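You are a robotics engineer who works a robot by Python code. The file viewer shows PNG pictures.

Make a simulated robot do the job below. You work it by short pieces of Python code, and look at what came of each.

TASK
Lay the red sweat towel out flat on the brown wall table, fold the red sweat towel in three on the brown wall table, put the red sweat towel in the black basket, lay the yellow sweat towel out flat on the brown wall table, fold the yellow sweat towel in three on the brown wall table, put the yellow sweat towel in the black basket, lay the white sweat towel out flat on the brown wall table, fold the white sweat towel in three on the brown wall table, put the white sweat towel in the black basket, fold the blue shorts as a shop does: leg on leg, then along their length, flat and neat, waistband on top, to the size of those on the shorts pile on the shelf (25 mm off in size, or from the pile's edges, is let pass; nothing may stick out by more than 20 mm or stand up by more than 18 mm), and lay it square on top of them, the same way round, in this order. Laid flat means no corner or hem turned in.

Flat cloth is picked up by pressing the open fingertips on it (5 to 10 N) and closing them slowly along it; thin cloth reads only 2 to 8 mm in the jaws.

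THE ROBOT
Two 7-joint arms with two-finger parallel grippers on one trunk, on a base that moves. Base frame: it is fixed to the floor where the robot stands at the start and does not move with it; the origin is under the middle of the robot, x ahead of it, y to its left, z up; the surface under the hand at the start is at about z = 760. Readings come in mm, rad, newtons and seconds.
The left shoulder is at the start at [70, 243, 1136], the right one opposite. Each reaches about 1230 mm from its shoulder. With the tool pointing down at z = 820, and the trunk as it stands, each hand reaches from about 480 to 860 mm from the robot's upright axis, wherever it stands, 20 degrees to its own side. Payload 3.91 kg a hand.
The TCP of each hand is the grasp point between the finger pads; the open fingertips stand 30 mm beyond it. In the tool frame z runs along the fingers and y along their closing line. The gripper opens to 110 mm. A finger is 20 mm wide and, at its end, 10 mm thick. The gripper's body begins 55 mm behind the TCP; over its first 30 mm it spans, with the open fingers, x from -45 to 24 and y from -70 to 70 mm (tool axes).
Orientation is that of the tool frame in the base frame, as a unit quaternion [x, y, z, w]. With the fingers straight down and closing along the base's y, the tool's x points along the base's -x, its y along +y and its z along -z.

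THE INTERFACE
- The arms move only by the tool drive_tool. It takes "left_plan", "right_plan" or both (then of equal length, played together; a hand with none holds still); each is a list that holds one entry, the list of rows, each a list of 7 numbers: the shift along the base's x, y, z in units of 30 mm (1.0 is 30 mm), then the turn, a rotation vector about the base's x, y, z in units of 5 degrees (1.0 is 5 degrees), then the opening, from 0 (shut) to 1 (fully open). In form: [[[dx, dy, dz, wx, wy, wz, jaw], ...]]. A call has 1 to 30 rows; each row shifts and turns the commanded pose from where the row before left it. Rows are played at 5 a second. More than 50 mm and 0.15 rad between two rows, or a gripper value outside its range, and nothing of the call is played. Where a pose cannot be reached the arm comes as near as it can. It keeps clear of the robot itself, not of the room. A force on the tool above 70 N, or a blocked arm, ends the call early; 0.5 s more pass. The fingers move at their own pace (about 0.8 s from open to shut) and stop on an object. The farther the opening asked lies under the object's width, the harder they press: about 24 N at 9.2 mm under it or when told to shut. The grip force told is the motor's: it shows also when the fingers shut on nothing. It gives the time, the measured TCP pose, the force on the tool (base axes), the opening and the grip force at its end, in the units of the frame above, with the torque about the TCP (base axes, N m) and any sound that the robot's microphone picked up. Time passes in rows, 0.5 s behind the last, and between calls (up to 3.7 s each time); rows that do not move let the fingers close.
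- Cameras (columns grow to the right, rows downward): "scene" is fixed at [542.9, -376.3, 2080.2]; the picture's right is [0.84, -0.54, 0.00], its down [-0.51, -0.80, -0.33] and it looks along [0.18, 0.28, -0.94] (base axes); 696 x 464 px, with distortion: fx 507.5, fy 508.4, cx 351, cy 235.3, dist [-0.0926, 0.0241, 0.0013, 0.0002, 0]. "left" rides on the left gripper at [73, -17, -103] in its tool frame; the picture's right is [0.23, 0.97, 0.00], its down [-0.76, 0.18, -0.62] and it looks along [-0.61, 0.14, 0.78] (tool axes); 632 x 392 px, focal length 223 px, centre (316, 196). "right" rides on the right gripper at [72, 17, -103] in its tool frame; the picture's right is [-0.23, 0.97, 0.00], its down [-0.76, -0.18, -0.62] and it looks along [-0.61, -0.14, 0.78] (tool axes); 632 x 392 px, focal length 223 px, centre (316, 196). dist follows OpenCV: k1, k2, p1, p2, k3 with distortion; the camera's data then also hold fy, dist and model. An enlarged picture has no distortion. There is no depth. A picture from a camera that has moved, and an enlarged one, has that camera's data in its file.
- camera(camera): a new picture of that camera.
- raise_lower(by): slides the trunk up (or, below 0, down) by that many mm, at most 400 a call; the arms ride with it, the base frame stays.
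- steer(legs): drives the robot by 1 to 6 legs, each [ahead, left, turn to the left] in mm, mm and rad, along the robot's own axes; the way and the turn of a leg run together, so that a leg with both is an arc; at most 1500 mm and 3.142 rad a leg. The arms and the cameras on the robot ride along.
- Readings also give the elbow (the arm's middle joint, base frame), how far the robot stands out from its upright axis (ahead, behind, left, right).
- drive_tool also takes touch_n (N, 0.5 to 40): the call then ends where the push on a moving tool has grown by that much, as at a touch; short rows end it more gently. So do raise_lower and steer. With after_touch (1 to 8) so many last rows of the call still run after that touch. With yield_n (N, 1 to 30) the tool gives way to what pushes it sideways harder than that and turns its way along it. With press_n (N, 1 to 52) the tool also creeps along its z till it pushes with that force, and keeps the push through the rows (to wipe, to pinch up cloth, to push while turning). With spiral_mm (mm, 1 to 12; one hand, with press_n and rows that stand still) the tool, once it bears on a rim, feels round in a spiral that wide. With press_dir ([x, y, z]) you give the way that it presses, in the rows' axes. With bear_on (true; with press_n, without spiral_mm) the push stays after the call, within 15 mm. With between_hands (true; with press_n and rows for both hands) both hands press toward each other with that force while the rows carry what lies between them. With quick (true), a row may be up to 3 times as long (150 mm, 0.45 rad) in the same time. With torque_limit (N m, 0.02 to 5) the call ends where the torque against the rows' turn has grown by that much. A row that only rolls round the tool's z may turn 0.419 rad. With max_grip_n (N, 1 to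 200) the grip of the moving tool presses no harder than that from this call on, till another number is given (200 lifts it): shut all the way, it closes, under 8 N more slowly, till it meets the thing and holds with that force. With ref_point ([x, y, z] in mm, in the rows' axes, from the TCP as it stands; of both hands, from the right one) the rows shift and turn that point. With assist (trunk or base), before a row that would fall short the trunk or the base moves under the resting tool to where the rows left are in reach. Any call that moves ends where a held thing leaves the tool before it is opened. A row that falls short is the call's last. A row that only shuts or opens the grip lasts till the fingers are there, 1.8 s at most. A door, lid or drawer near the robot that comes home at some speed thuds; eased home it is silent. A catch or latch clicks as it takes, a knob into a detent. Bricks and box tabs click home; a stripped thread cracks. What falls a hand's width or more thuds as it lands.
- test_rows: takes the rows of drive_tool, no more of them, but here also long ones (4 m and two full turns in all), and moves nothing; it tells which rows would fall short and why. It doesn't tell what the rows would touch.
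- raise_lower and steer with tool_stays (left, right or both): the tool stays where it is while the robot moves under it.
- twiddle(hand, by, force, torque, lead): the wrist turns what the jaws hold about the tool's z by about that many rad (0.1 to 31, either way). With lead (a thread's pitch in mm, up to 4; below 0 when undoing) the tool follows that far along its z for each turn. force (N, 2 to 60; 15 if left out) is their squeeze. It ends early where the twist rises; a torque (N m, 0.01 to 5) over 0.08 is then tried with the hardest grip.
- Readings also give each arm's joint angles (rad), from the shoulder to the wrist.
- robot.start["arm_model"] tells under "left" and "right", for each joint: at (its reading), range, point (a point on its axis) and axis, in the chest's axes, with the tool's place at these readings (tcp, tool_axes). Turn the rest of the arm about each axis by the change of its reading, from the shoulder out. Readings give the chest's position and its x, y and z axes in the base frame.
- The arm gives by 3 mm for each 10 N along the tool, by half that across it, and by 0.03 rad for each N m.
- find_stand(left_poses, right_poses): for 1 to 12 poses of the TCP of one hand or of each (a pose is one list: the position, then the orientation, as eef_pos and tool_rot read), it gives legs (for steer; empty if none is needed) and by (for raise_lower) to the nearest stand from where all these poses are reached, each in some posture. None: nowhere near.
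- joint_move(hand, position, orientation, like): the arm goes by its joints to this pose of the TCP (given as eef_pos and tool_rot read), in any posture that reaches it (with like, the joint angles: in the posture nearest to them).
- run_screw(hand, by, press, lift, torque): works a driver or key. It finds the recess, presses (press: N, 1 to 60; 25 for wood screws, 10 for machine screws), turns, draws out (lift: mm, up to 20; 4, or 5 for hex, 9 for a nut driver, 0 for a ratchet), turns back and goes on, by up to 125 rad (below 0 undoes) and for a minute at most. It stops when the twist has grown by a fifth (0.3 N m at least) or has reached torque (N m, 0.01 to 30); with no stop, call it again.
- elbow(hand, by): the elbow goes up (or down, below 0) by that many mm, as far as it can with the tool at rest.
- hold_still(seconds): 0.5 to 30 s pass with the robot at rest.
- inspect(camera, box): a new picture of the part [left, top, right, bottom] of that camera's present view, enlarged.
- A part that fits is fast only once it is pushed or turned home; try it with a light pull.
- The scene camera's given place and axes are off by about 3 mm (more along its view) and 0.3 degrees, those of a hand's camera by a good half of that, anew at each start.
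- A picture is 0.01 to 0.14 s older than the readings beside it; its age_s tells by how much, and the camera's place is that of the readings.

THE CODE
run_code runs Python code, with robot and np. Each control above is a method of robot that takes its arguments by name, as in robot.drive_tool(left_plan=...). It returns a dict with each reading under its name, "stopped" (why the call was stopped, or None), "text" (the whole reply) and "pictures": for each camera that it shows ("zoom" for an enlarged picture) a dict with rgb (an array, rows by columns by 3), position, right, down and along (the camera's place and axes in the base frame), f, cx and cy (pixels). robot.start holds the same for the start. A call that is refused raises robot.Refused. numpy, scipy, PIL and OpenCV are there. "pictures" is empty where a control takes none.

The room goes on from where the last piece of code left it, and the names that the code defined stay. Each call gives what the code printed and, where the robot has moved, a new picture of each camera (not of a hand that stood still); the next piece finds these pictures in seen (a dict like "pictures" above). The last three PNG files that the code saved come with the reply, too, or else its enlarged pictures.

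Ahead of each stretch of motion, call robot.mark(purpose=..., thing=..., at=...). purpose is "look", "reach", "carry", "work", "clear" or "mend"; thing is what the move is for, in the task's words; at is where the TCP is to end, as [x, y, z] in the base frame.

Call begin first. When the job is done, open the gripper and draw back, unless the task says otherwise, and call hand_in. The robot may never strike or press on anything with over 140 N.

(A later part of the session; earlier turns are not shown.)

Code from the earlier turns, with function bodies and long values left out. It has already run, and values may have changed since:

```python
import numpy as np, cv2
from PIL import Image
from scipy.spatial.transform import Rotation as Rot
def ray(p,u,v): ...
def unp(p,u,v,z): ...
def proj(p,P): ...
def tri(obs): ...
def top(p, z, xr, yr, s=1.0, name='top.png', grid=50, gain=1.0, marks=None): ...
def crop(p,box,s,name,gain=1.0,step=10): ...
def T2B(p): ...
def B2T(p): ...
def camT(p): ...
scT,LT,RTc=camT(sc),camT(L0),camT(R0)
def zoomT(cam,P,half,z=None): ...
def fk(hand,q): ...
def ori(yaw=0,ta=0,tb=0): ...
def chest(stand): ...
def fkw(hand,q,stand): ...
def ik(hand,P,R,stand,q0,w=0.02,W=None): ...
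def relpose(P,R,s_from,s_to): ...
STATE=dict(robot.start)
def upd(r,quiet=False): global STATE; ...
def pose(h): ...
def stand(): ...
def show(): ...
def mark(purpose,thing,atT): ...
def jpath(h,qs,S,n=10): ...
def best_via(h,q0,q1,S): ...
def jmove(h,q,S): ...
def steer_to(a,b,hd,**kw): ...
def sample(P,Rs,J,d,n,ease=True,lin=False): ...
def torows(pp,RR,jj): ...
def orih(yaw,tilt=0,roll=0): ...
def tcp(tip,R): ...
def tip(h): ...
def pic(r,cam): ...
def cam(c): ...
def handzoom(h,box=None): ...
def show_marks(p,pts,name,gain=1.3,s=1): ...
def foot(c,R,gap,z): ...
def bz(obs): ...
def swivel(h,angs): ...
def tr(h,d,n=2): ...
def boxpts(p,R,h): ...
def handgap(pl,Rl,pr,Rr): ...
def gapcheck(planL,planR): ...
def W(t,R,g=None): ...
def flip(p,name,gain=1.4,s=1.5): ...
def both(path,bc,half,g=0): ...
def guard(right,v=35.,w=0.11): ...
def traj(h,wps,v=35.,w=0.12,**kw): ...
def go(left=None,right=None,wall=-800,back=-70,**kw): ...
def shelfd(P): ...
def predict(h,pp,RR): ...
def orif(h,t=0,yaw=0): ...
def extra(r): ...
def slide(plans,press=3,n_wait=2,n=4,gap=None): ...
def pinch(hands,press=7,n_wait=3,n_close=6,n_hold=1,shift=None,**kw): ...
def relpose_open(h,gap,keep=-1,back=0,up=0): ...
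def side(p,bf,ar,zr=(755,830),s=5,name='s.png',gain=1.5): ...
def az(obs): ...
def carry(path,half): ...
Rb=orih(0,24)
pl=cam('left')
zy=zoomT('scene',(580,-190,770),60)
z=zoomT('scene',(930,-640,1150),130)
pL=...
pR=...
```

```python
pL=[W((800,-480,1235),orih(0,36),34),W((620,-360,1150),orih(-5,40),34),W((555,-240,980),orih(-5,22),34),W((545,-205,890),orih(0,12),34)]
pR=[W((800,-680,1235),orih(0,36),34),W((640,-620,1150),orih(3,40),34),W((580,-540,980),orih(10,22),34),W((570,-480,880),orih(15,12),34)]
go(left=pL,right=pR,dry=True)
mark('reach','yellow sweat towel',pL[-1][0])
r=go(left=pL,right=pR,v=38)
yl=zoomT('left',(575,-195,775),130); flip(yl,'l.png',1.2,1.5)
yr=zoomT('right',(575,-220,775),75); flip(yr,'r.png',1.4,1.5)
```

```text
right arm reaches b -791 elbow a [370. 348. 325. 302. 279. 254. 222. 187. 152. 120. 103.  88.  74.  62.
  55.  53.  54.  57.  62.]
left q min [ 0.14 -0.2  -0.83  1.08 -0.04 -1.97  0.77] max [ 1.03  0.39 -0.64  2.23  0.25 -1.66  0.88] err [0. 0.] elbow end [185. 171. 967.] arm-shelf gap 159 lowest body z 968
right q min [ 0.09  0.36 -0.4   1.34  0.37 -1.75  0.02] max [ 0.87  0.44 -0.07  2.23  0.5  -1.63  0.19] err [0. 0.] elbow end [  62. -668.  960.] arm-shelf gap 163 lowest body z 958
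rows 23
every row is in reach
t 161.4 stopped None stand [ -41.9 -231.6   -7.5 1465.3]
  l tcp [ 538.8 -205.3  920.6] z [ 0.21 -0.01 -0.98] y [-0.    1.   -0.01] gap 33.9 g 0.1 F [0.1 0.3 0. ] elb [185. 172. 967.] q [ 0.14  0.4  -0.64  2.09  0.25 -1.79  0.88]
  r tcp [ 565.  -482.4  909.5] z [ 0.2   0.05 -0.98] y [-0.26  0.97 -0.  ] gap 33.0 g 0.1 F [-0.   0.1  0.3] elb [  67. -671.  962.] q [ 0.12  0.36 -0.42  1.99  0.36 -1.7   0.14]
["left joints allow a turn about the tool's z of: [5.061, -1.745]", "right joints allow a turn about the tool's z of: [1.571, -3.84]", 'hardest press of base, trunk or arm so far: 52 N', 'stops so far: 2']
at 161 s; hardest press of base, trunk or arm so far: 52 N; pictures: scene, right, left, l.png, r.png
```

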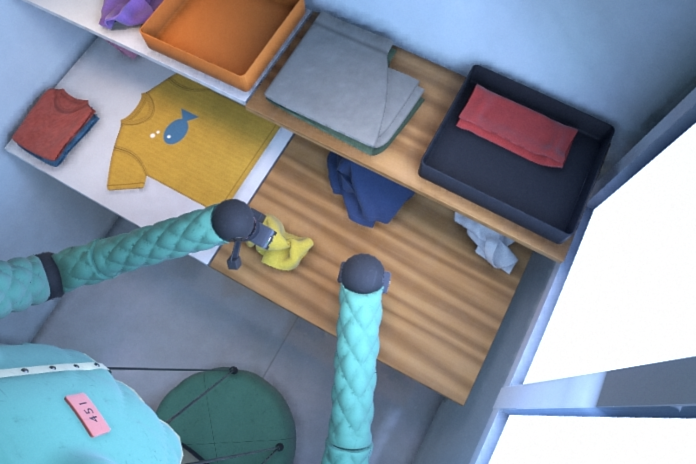

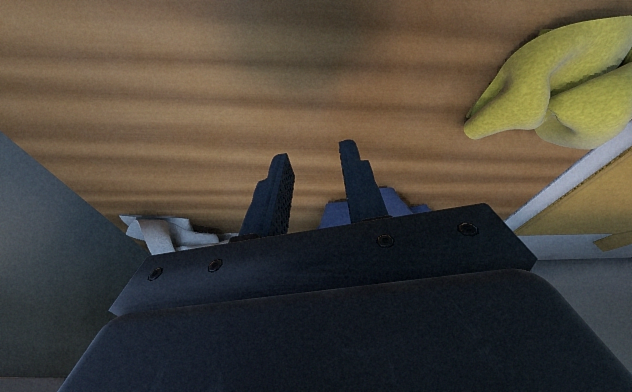

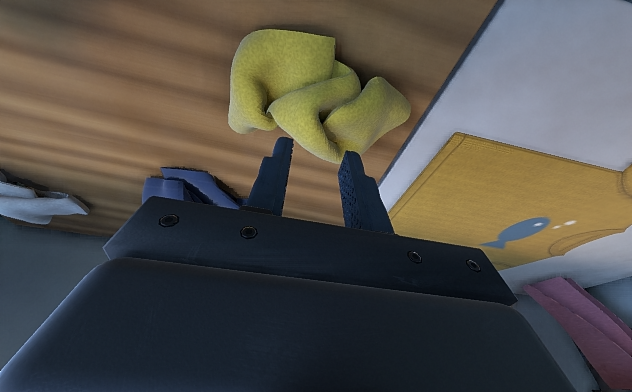

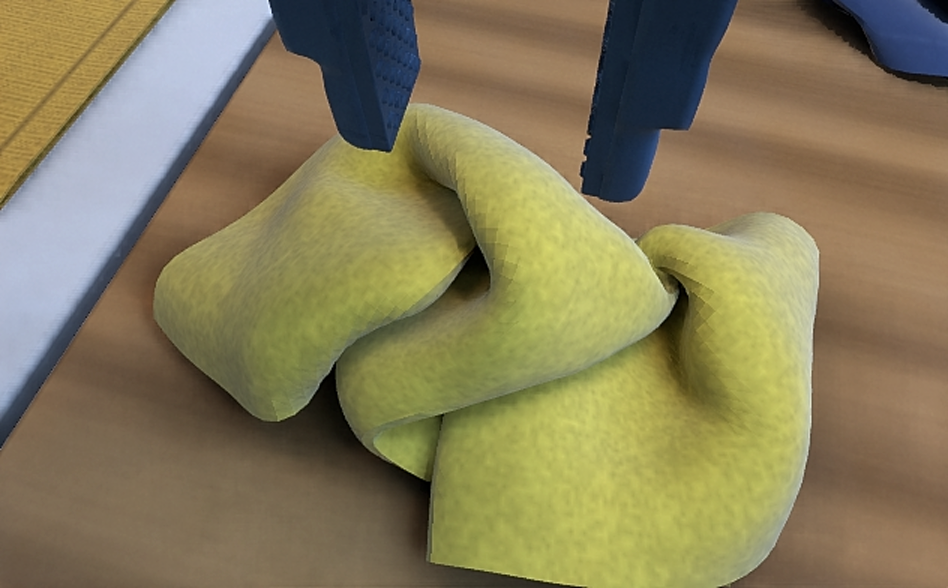

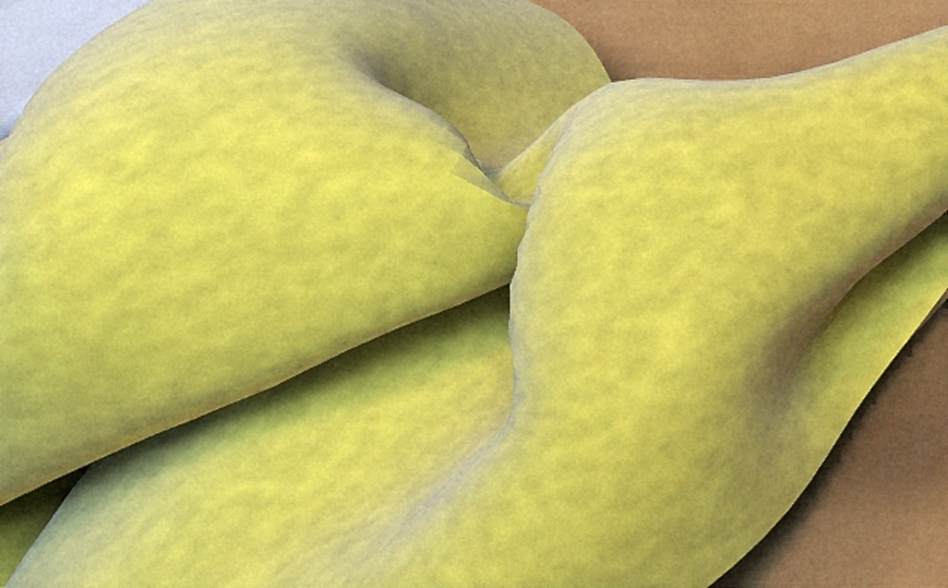

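```python
def unflip(x,y,s=1.5): return 632-x/s,392-y/s
print('Y1',tri([(zy,*proj(zy,(510,-200.5,775))),(yl,*unflip(429,561))]))
print('lump hem',tri([(zy,*proj(zy,(530,-176,775))),(yl,*unflip(376,440))]))
RY=Rot.from_euler('y',-8,degrees=True).as_matrix()@orih(177)
print(RY)
gY=np.array([514,-227,0.])
pL=[W((530,-120,900),orih(-10,12),34),W((520,-40,900),orih(-15,15),34),W((520,-40,900),orih(-15,15),34)]
pR=[W((550,-420,870),orih(70,5),34),W((525,-300,845),orih(140,0),34),W(gY+[0,0,800],RY,34)]
go(left=pL,right=pR,dry=True); gapcheck(pL,pR)
```

```text
Y1 (array([ 507.75, -201.52,  774.49]), [2.5, 2.5])
lump hem (array([ 526.95, -180.57,  782.6 ]), [2.5, 2.5])
[[ 0.99 -0.05  0.14]
 [-0.05 -1.    0.  ]
 [ 0.14 -0.01 -0.99]]
right arm reaches b -793 elbow a [ 69.  76.  84.  92. 100. 109. 119. 129. 138. 147. 157. 166. 176. 186.
 197. 207. 218. 228. 239. 247. 255. 263. 270. 277. 284.]
left q min [-0.05  0.4  -0.64  2.09  0.26 -1.79  0.62] max [ 0.14  0.75 -0.47  2.23  0.48 -1.53  0.87] err [0. 0.] elbow end [ 120.  350. 1057.] arm-shelf gap 193 lowest body z 969
right q min [ 0.12  0.37 -1.35  1.78  0.39 -1.74 -1.91] max [ 0.62  0.5  -0.42  1.98  0.67 -1.53  0.11] err [0. 0.] elbow end [ 284. -680. 1049.] arm-shelf gap 147 lowest body z 877
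rows 28
every row is in reach
hand gaps [131, 138, 146, 156, 167, 178, 188, 187, 173, 150, 126, 99, 78, 68, 55]
at 161 s; hardest press of base, trunk or arm so far: 52 N; pictures: scene
```

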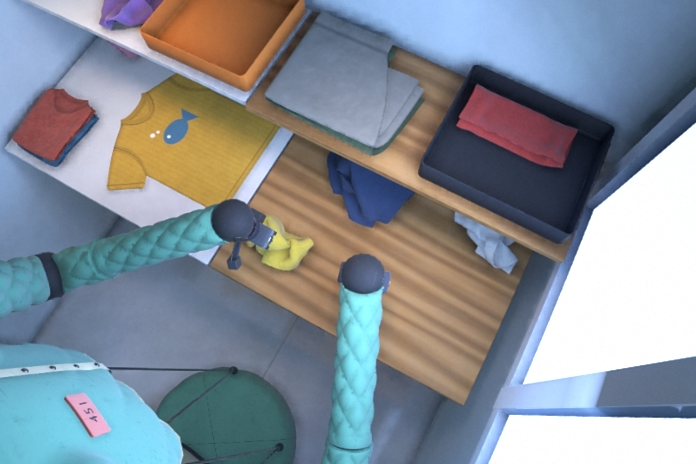

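```python
print('left wall',unp(scT,27,345,0),unp(scT,4,149,760))
RY=orih(184)
gY=np.array([515,-228,0.])
pL=[W((535,-130,900),orih(-3,12),34),W((530,-55,900),orih(-5,12),34),W((530,-55,900),orih(-5,12),34)]
pR=[W((550,-420,870),orih(70,5),34),W((525,-300,845),orih(140,0),34),W(gY+[0,0,800],RY,34)]
mark('reach','yellow sweat towel',pR[-1][0])
r=go(left=pL,right=pR,w=0.135)
pr=handzoom('right',(196,50,436,200)); show_marks(pr,foot(gY,RY,34,772),'r.png',1.3,1.3)
```

```text
left wall [-147.56  714.08    0.  ] [433.31 696.54 760.  ]
t 167.3 stopped None stand [ -41.9 -231.6   -7.5 1466. ]
  l tcp [523.5 -54.2 930.2] z [ 0.21 -0.03 -0.98] y [ 0.09  1.   -0.01] gap 33.9 g 0.0 F [ 0.1  0.4 -0.2] elb [ 132.  309. 1028.] q [-0.01  0.66 -0.45  2.21  0.45 -1.65  0.74]
  r tcp [ 515.8 -229.2  829.6] z [ 0. -0. -1.] y [ 0.07 -1.    0.  ] gap 33.0 g 0.1 F [ 0.1 -0.  -0.1] elb [ 293. -682. 1058.] q [ 0.65  0.36 -1.37  1.77  0.69 -1.56 -2.02]
["left joints allow a turn about the tool's z of: [4.363, -2.443]", "right joints allow a turn about the tool's z of: [3.491, -1.571]", 'hardest press of base, trunk or arm so far: 52 N', 'stops so far: 2']
at 167 s; hardest press of base, trunk or arm so far: 52 N; pictures: scene, right, left, r.png
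```

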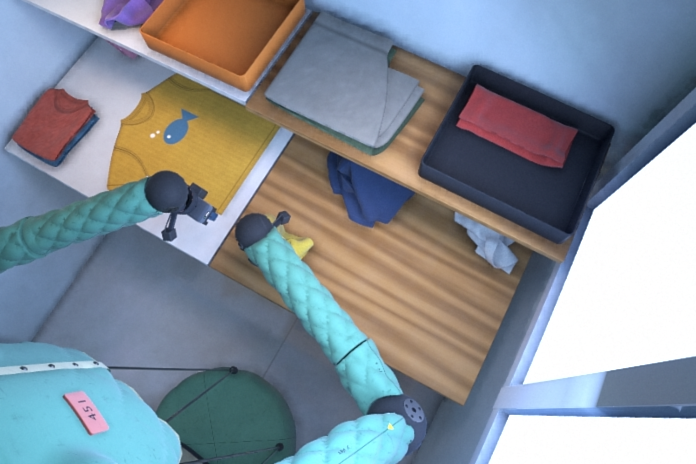

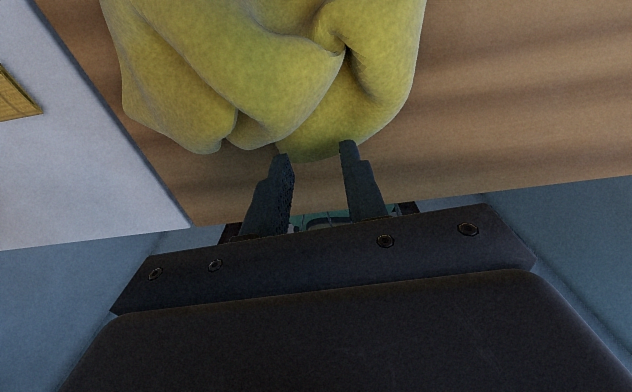

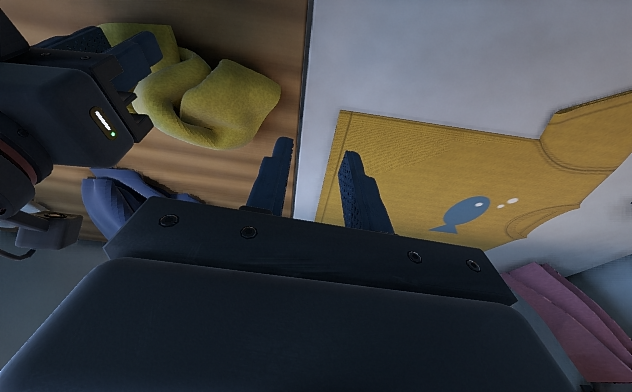

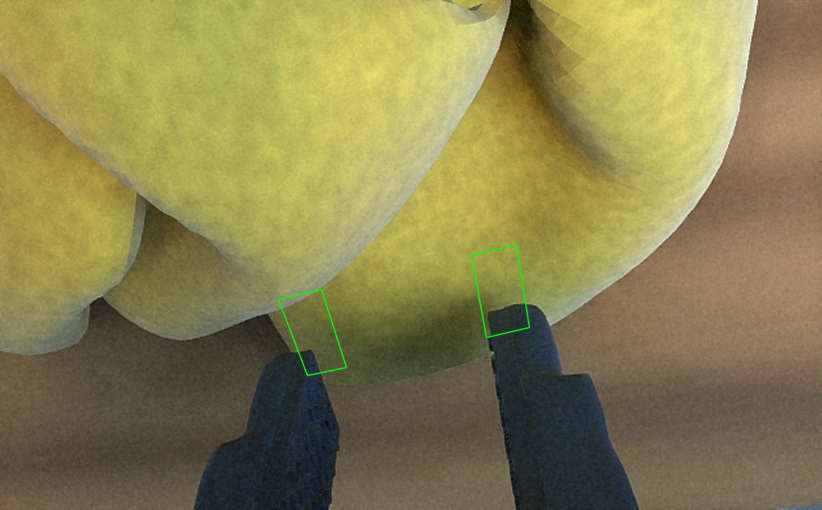

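```python
gY=np.array([514,-229,0.])
mark('reach','yellow sweat towel',gY+[0,0,795])
go(right=[W(gY+[0,0,770],RY,35)],v=9,ease=False,quiet=True); print(B2T(STATE['right_ft_force']))
r=pinch('right',n_wait=4)
pr=handzoom('right',(196,50,436,200)); pl=handzoom('left',(30,0,270,150)); flip(pl,'l.png',1.4,1.2)
```

```text
["right joints allow a turn about the tool's z of: [3.491, -1.571]", 'hardest press of base, trunk or arm so far: 52 N', 'stops so far: 2']
[0.32 0.17 2.4 ]
right tip [ 514.8 -229.2  769.4] gap 8.7 F [-0.1  0.3  6.7]
at 171 s; hardest press of base, trunk or arm so far: 52 N; pictures: scene, right, l.png
```

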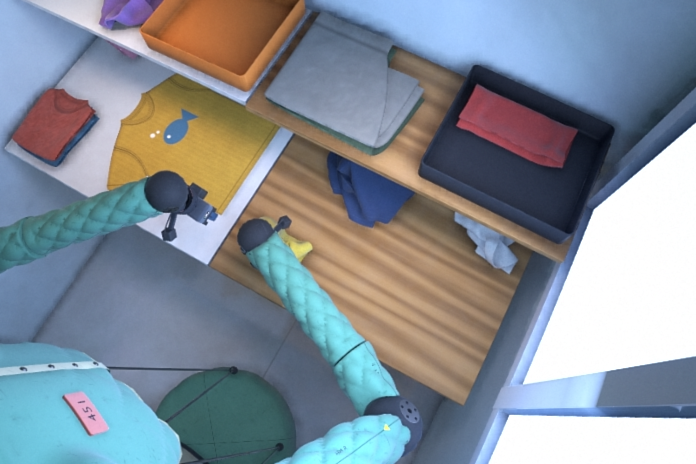

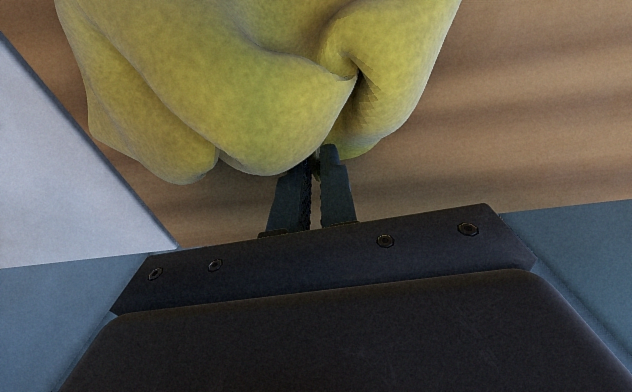

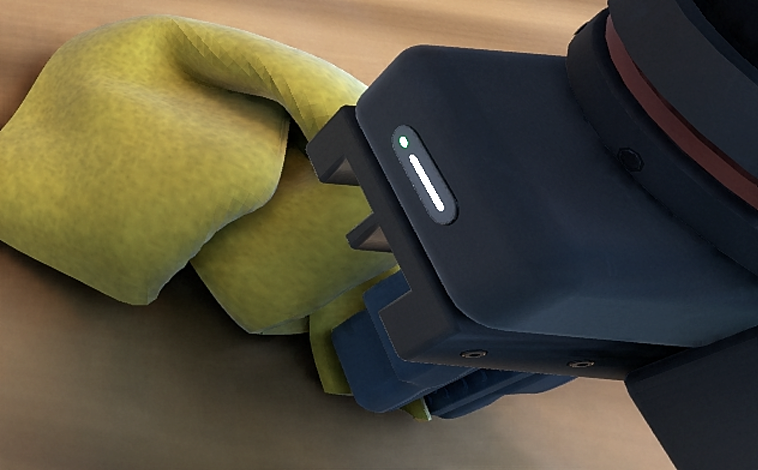

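```python
mark('work','yellow sweat towel',(540,-270,920))
r=go(right=[W((540,-270,890),orih(160),0)],v=22)
pl=cam('left'); flip(pl,'l.png',1.4,1.5)
pr=cam('right')
```

```text
t 173.2 stopped None stand [ -41.9 -231.6   -7.5 1466. ]
  l tcp [523.4 -54.1 930.3] z [ 0.21 -0.03 -0.98] y [ 0.09  1.   -0.01] gap 33.9 g 0.0 F [ 0.1  0.3 -0.2] elb [ 131.  309. 1028.] q [-0.01  0.66 -0.45  2.21  0.45 -1.65  0.74]
  r tcp [ 540.2 -270.9  916.6] z [-0.  0. -1.] y [-0.34 -0.94 -0.  ] gap 7.3 g 22.1 F [-0.  -0.1 -0.4] elb [ 288. -710. 1069.] q [ 0.65  0.42 -1.22  1.89  0.75 -1.71 -1.68]
["right joints allow a turn about the tool's z of: [3.316, -1.571]", 'hardest press of base, trunk or arm so far: 52 N', 'stops so far: 2']
at 175 s; hardest press of base, trunk or arm so far: 52 N; pictures: scene, right, l.png
```

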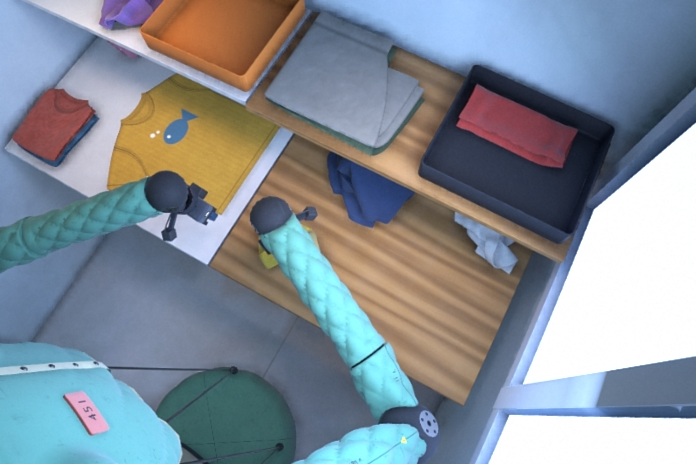

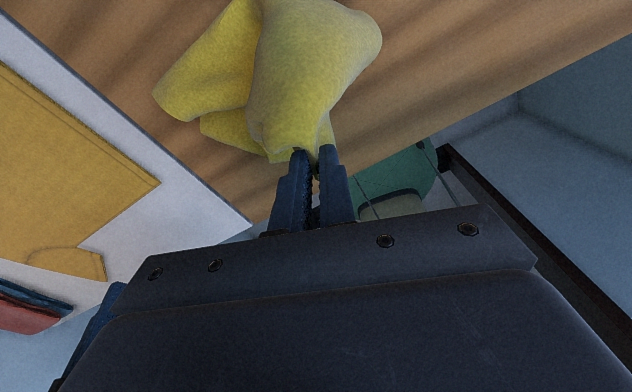

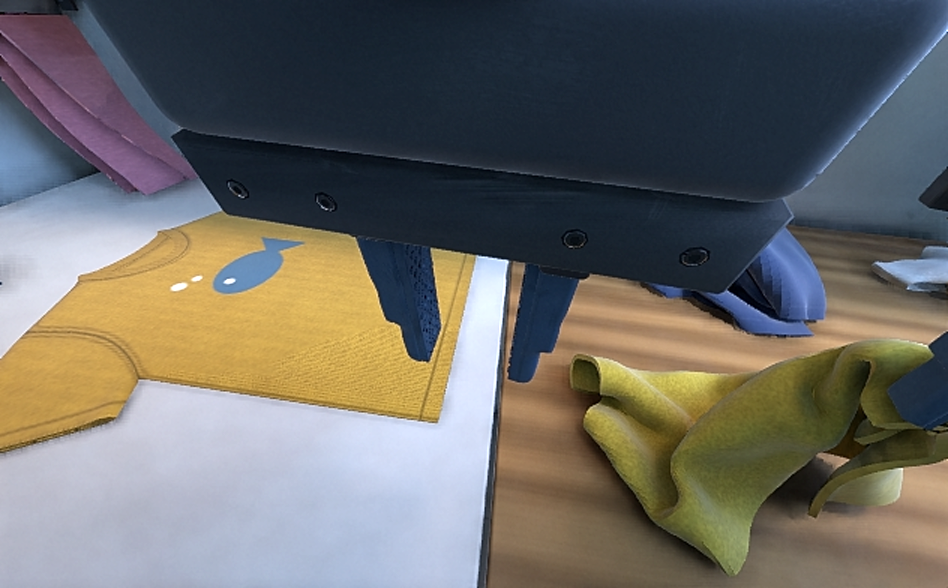

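```python
pl=handzoom('left',(0,0,260,180)); flip(pl,'l.png',1.5,1.6)
pr=handzoom('right',(140,0,420,190)); Image.fromarray(cv2.resize(np.clip(pr['rgb']*1.4,0,255).astype(np.uint8),None,fx=1.5,fy=1.5)).save('r.png')
```

```text
at 175 s; hardest press of base, trunk or arm so far: 52 N; pictures: l.png, r.png
```

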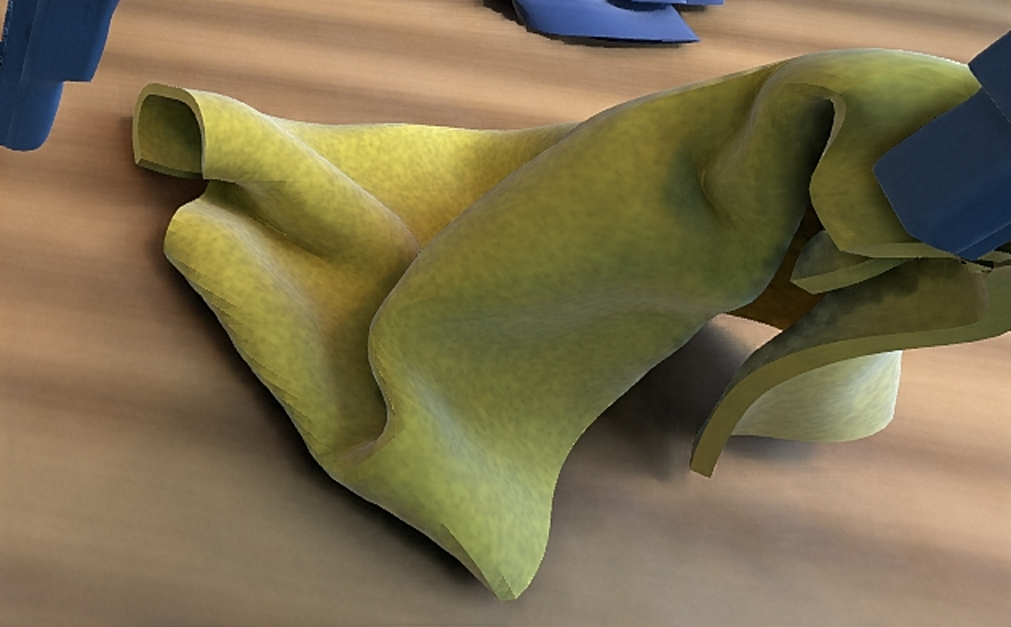

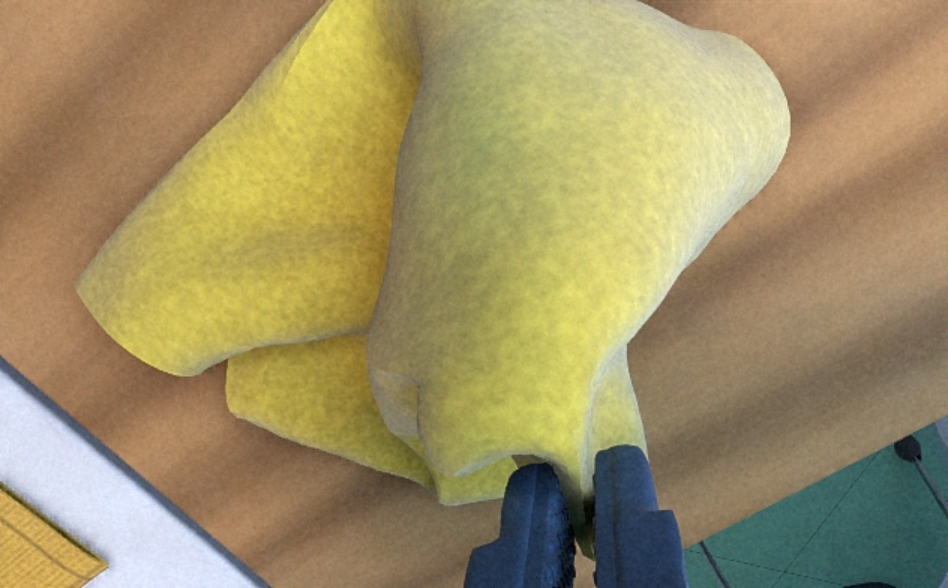

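```python
def oriw(yaw,ta=0,tb=0): return ori(yaw,ta,tb)
pR=[W((545,-280,1000),oriw(100,18),0),W((545,-290,1105),oriw(20,32),0),W((550,-330,1050),oriw(-25,28),0),W((585,-430,900),oriw(-45,15),0),W((630,-570,790),oriw(-50,5),0)]
go(right=pR,dry=True)
```

```text
right arm reaches b -766 elbow a [292. 285. 277. 270. 263. 257. 250. 244. 239. 233. 224. 216. 209. 202.
 195. 189. 182. 176. 169. 162. 154. 145. 135. 125. 114. 101.  88.  75.
  63.  54.  49.  45.  43.  46.  53.  62.  72.  84.  97. 113.]
right q min [-0.   -0.12 -1.19  1.66 -0.22 -1.95 -1.66] max [ 0.67  0.42  0.02  2.31  0.76 -1.71  0.77] err [0. 0.] elbow end [ 113. -485.  936.] arm-shelf gap 100 lowest body z 869
rows 43
at 175 s; hardest press of base, trunk or arm so far: 52 N; pictures: none, as the robot has not moved
```

```python
mark('work','yellow sweat towel',pR[1][0])
r=go(right=pR[:2],w=0.135,tail=1)
pl=cam('left'); flip(pl,'l.png',1.4,1.5)
z=zoomT('scene',(545,-290,950),90)
```

```text
t 179.2 stopped None stand [ -41.9 -231.6   -7.5 1466.3]
  l tcp [523.6 -54.3 930.2] z [ 0.21 -0.03 -0.98] y [ 0.09  1.   -0.01] gap 33.9 g 0.1 F [-0.1  0.3 -0.2] elb [ 131.  308. 1028.] q [-0.    0.66 -0.46  2.21  0.45 -1.65  0.74]
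  r tcp [ 529.4 -290.5 1127.8] z [ 0.53 -0.   -0.85] y [-0.29  0.94 -0.18] gap 6.7 g 20.7 F [-0.1  0.2 -0.3] elb [ 141. -526.  946.] q [ 0.23  0.09 -0.67  2.31 -0.1  -1.95  0.16]
["right joints allow a turn about the tool's z of: [0.698, -5.061]", 'hardest press of base, trunk or arm so far: 52 N', 'stops so far: 2']
at 181 s; hardest press of base, trunk or arm so far: 52 N; pictures: scene, right, l.png
```

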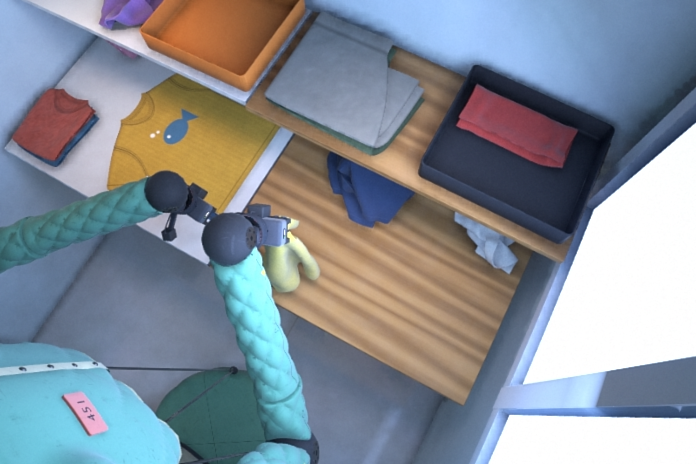

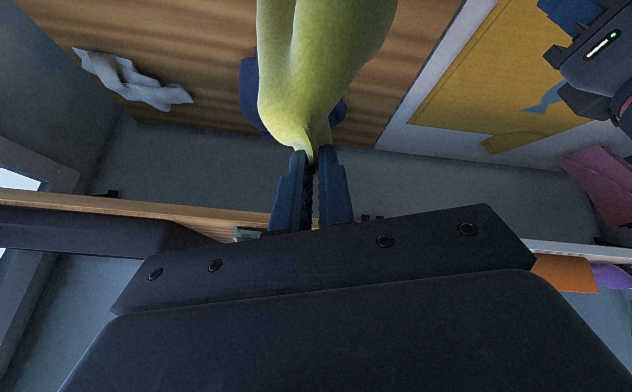

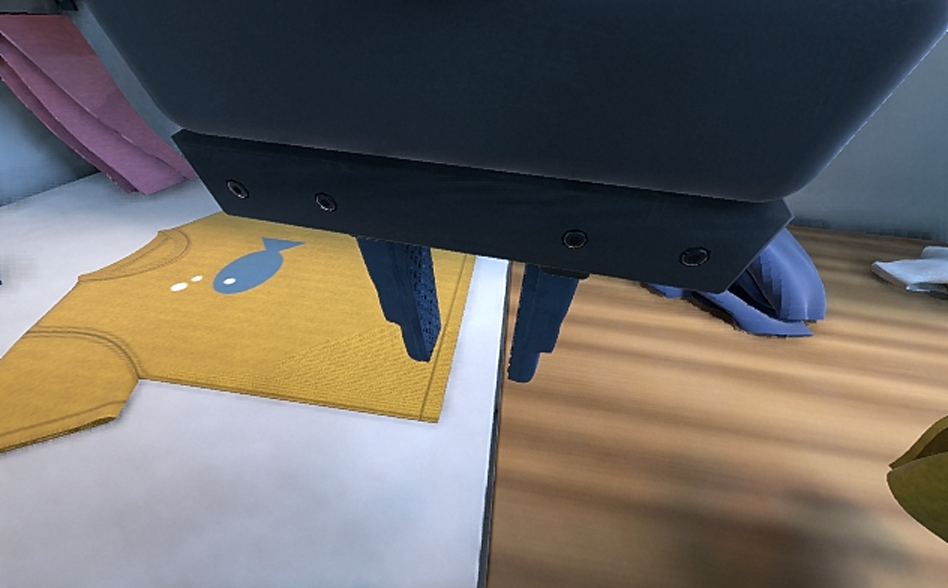

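```python
pR=[W((560,-320,1050),oriw(-15,28),0),W((595,-430,900),oriw(-40,15),0),W((630,-590,785),oriw(-55,5),0)]
mark('work','yellow sweat towel',pR[-1][0])
r=go(right=pR,v=28,w=0.12,tail=1)
z=zoomT('scene',(580,-450,770),100); top(z,770,(440,760),(-660,-220),2.3,'top.png',20)
pr=cam('right'); Image.fromarray(cv2.resize(np.clip(pr['rgb']*1.4,0,255).astype(np.uint8),None,fx=1.5,fy=1.5)).save('r.png')
```

```text
t 187.1 stopped None stand [ -41.9 -231.6   -7.5 1465.8]
  l tcp [523.4 -54.1 930.3] z [ 0.21 -0.03 -0.98] y [ 0.09  1.   -0.01] gap 33.9 g 0.1 F [-0.2  0.3 -0.3] elb [ 132.  309. 1027.] q [-0.01  0.66 -0.45  2.21  0.45 -1.65  0.74]
  r tcp [ 626.7 -591.   811.6] z [ 0.08 -0.   -1.  ] y [0.82 0.57 0.07] gap 6.4 g 20.7 F [0.1 0.3 0.2] elb [ 114. -483.  936.] q [ 0.15 -0.04  0.09  1.65 -0.03 -1.7   0.74]
["right joints allow a turn about the tool's z of: [0.349, -4.712]", 'hardest press of base, trunk or arm so far: 52 N', 'stops so far: 2']
at 187 s; hardest press of base, trunk or arm so far: 52 N; pictures: scene, right, top.png, r.png
```

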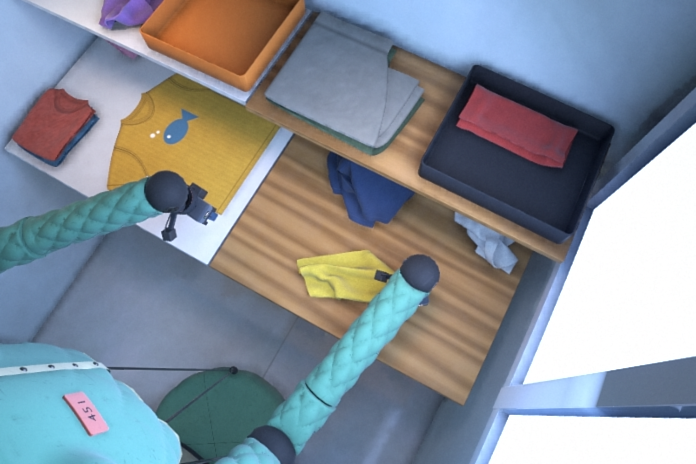

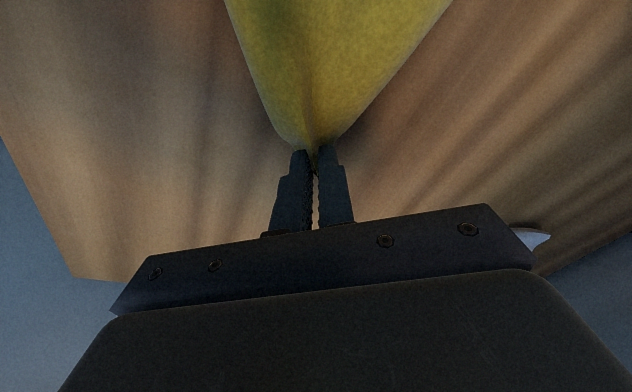

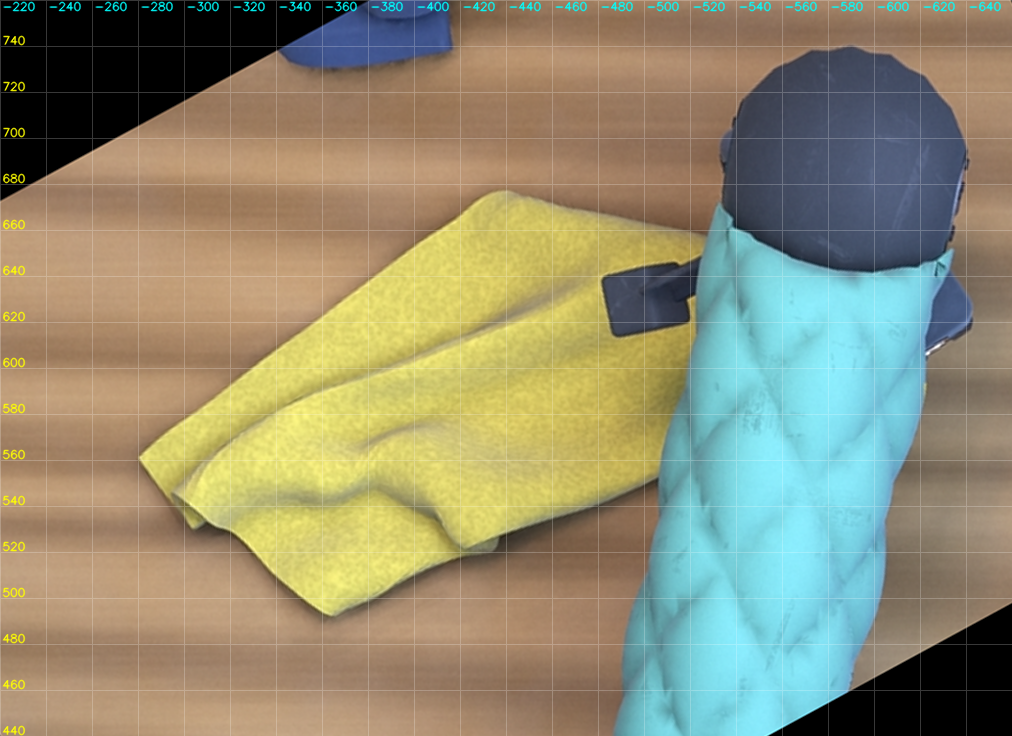

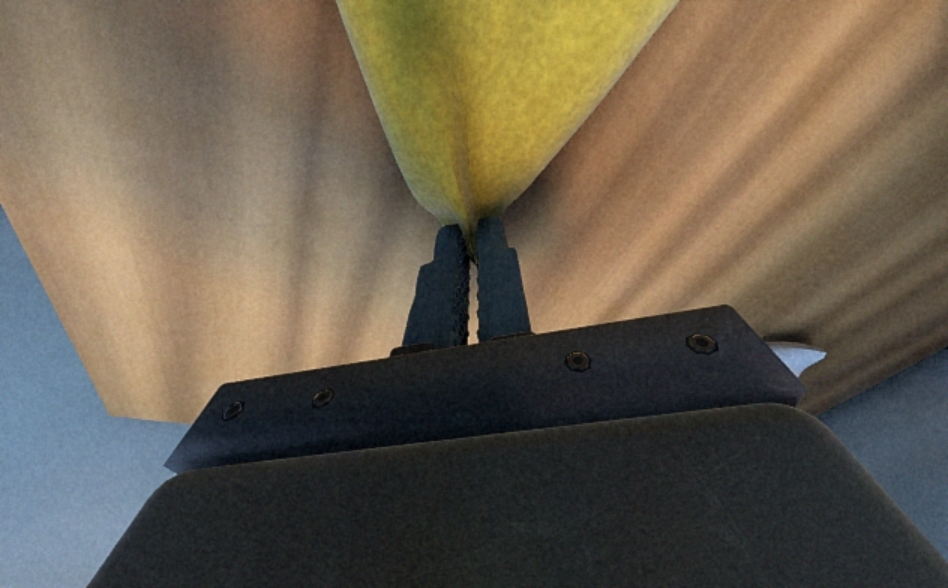

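```python
z=zoomT('scene',(570,-365,770),58); top(z,770,(470,700),(-480,-260),4.2,'top.png',20)
pl=handzoom('left',(0,0,150,110)); flip(pl,'l.png',1.5,1.5)
```

```text
at 187 s; hardest press of base, trunk or arm so far: 52 N; pictures: top.png, l.png
```

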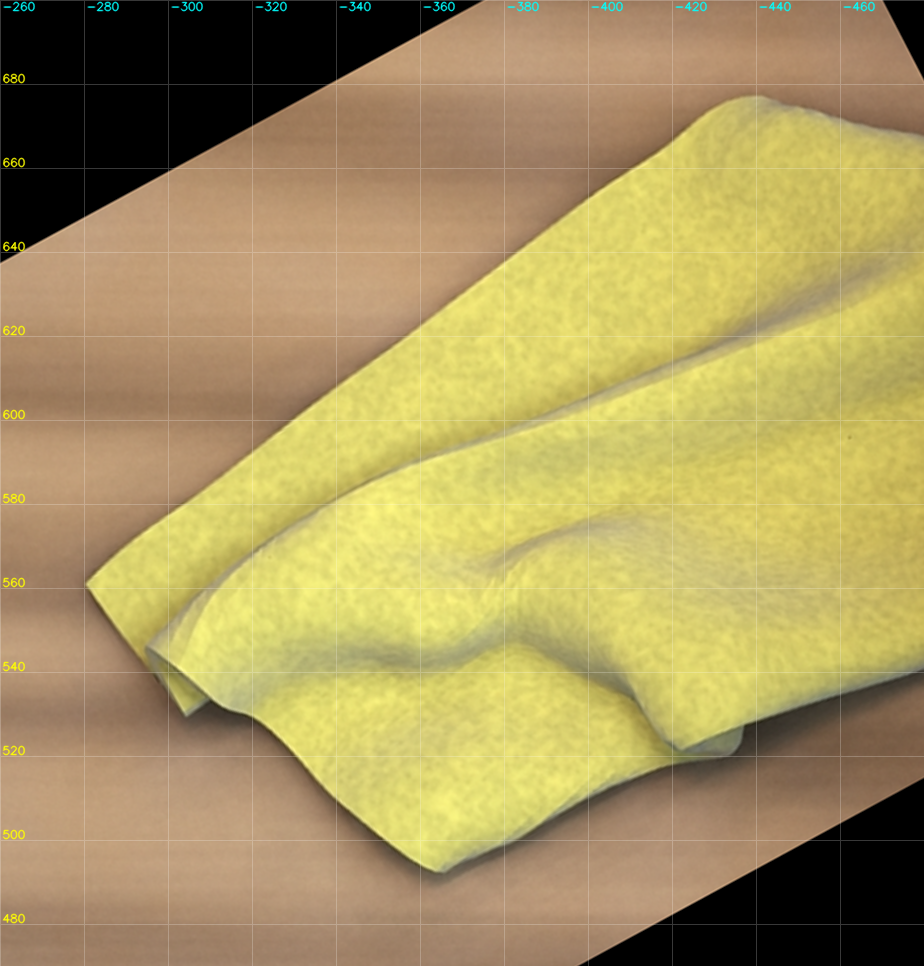

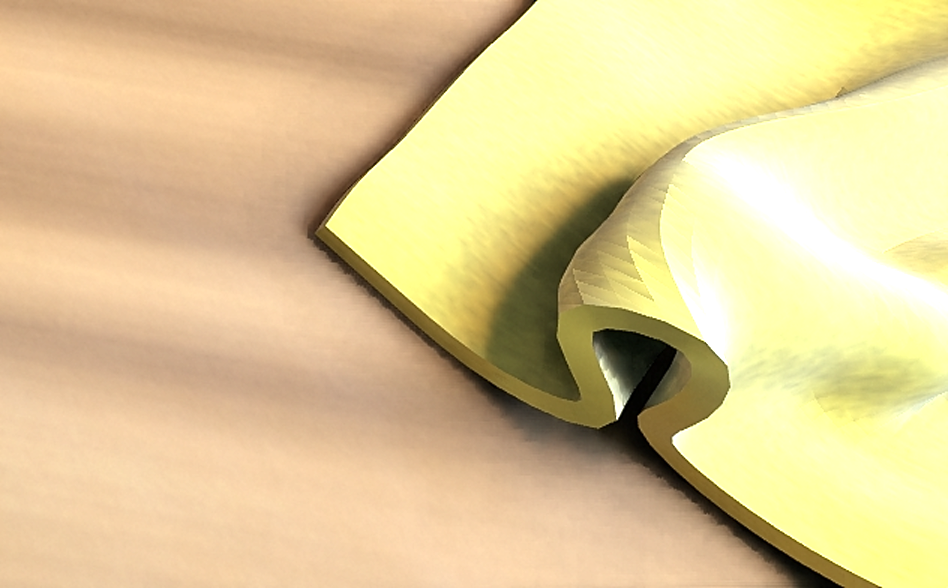

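```python
import os,glob
fs=sorted(glob.glob('*zoom*.png'),key=os.path.getmtime); print(fs[-8:])
Image.open(fs[-4]).resize((1044,690),Image.BICUBIC).save('a.png')
pr=handzoom('right',(256,110,376,190)); Image.fromarray(np.clip(pr['rgb']*1.8,0,255).astype(np.uint8)).save('r.png')
```

```text
[]
Traceback (most recent call last):
  File "code90", line 4, in <module>
    Image.open(fs[-4]).resize((1044,690),Image.BICUBIC).save('a.png')
               ~~^^^^
IndexError: list index out of range
at 187 s; hardest press of base, trunk or arm so far: 52 N; pictures: none, as the robot has not moved
```

```python
print(os.getcwd(),os.listdir('.')[:30])
pr=handzoom('right',(256,110,376,190)); Image.fromarray(np.clip(pr['rgb']*2.0,0,255).astype(np.uint8)).save('r.png')
pl=handzoom('left',(0,30,150,130))
side(zoomT('left',(545,-292,770),40),lambda A:-280-(561-A)*0.77,(505,575),(755,800),10,'l.png',1.0);
```

```text
/workdir/runs/start0 ['now.json', '.link', 'r.png', '.new', 'a.png', 'top.png', '.mark', 'top2.png', 'top3.png', '.shown', 'l.png', 'printed.txt', 'r2.png', 'pics', 'b.png']
at 187 s; hardest press of base, trunk or arm so far: 52 N; pictures: r.png, l.png
```

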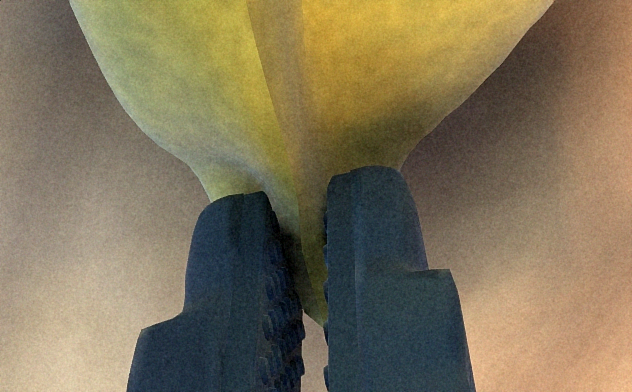

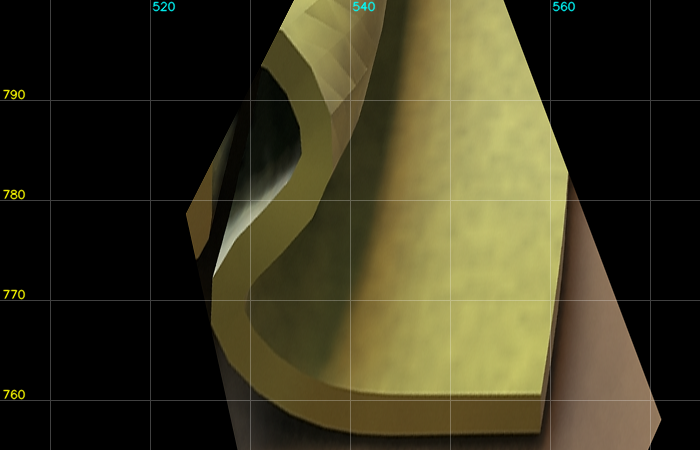

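```python
fs=sorted(glob.glob('pics/*zoom*.png')); print(fs[-10:])
Image.open(fs[-7]).resize((1044,690),Image.BICUBIC).save('a.png')
```

```text
['pics/275_zoom.png', 'pics/281_zoom.png', 'pics/282_zoom.png', 'pics/286_zoom.png', 'pics/290_zoom.png', 'pics/294_zoom.png', 'pics/295_zoom.png', 'pics/296_zoom.png', 'pics/297_zoom.png', 'pics/299_zoom.png']
at 187 s; hardest press of base, trunk or arm so far: 52 N; pictures: a.png
```

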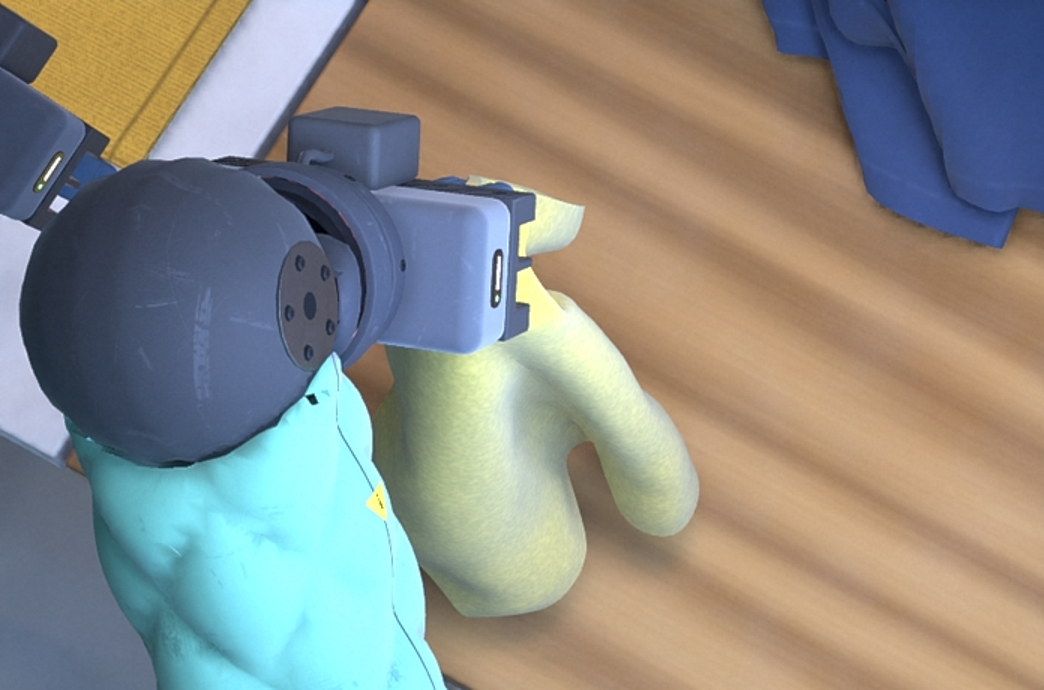

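```python
u=np.array([0.62,-0.785,0]); v=np.array([-0.785,-0.62,0]); P=np.array([560,-280,0.])
gP=P+25*u+9*v; RP=orih(38,0)
pL=[W((550,-200,860),orih(20,6),34),W(gP+[0,0,800],RP,34)]
print(gP); go(left=pL,dry=True); print(handgap(pL[-1][0],RP,*pose('right')))
mark('reach','yellow sweat towel',pL[-1][0])
r=go(left=pL,v=30)
pl=handzoom('left',(216,50,416,180)); show_marks(pl,foot(gP,RP,34,765),'l.png',1.2,1.3)
```

```text
[ 568.43 -305.2     0.  ]
left q min [ 0.01  0.06 -0.56  1.72  0.14 -1.87  0.78] max [ 0.16  0.62 -0.48  2.19  0.42 -1.69  1.36] err [0. 0.] elbow end [178.   0. 937.] arm-shelf gap 134 lowest body z 885
rows 10
every row is in reach
112.51460674955072
t 190.8 stopped None stand [ -41.9 -231.6   -7.5 1465.8]
  l tcp [ 566.9 -305.3  830.8] z [ 0.  0. -1.] y [-0.62  0.79 -0.  ] gap 33.9 g 0.0 F [ 0.2 -0.2 -0.2] elb [171.   8. 935.] q [ 0.14  0.08 -0.54  1.75  0.14 -1.82  1.36]
  r tcp [ 626.6 -591.9  811.4] z [ 0.09  0.   -1.  ] y [0.82 0.57 0.07] gap 6.4 g 20.1 F [0.1 0.2 0. ] elb [ 113. -483.  936.] q [ 0.15 -0.04  0.09  1.65 -0.03 -1.7   0.74]
["left joints allow a turn about the tool's z of: [5.236, -0.873]", 'hardest press of base, trunk or arm so far: 52 N', 'stops so far: 2']
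at 191 s; hardest press of base, trunk or arm so far: 52 N; pictures: scene, left, l.png
```

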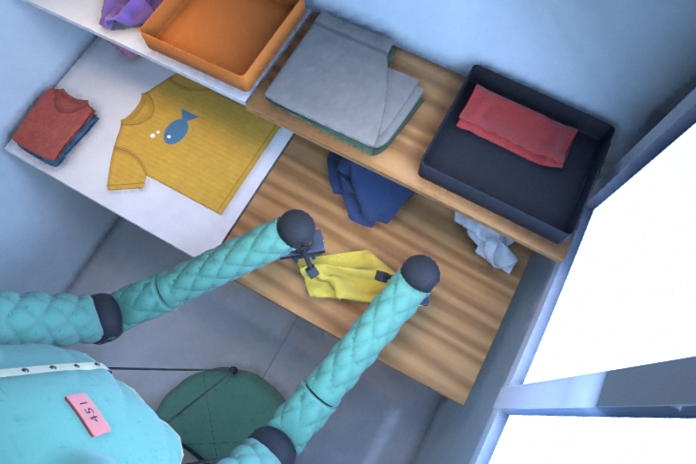

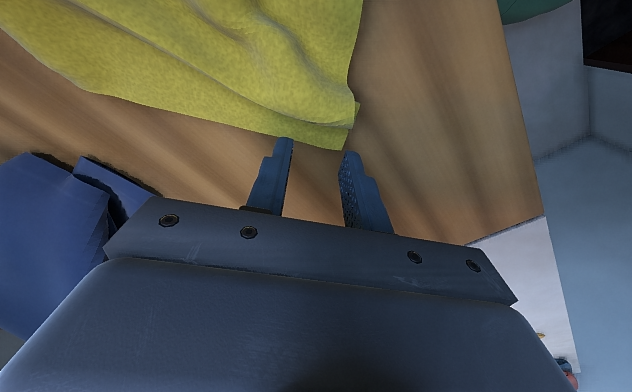

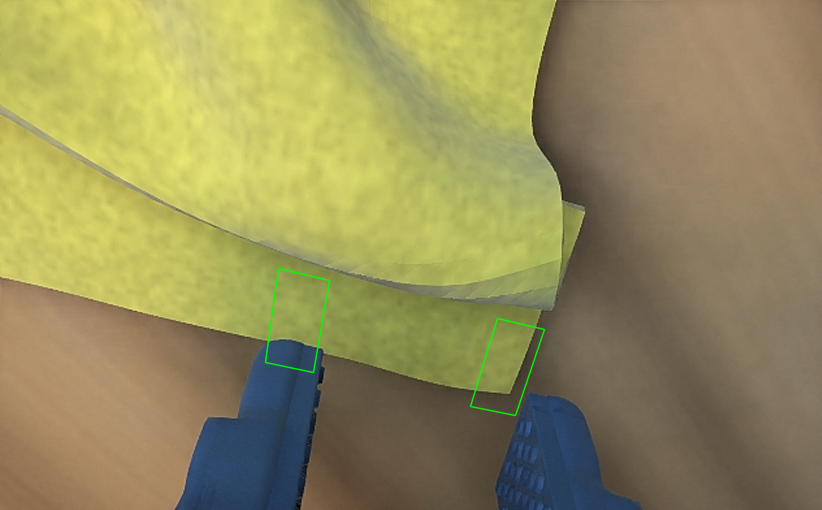

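```python
gP=P+25.5*u+13*v
mark('reach','yellow sweat towel',gP+[0,0,794])
Rr=pose('right')[1]
go(left=[W(gP+[0,0,768],RP,34)],right=[W((631,-594,779),Rr,30)],v=9,ease=False,quiet=True)
r=pinch('left',shift=12*u)
pl=handzoom('left',(216,50,416,180)); pr=handzoom('right',(196,50,436,200))
```

```text
["left joints allow a turn about the tool's z of: [5.236, -0.873]", "right joints allow a turn about the tool's z of: [0.349, -4.712]", 'hardest press of base, trunk or arm so far: 52 N', 'stops so far: 2']
left tip [ 571.6 -317.   764.3] gap 8.1 F [-1.2  0.7  8.1]
at 195 s; hardest press of base, trunk or arm so far: 52 N; pictures: scene, right, left, 306_zoom.png, 307_zoom.png
```

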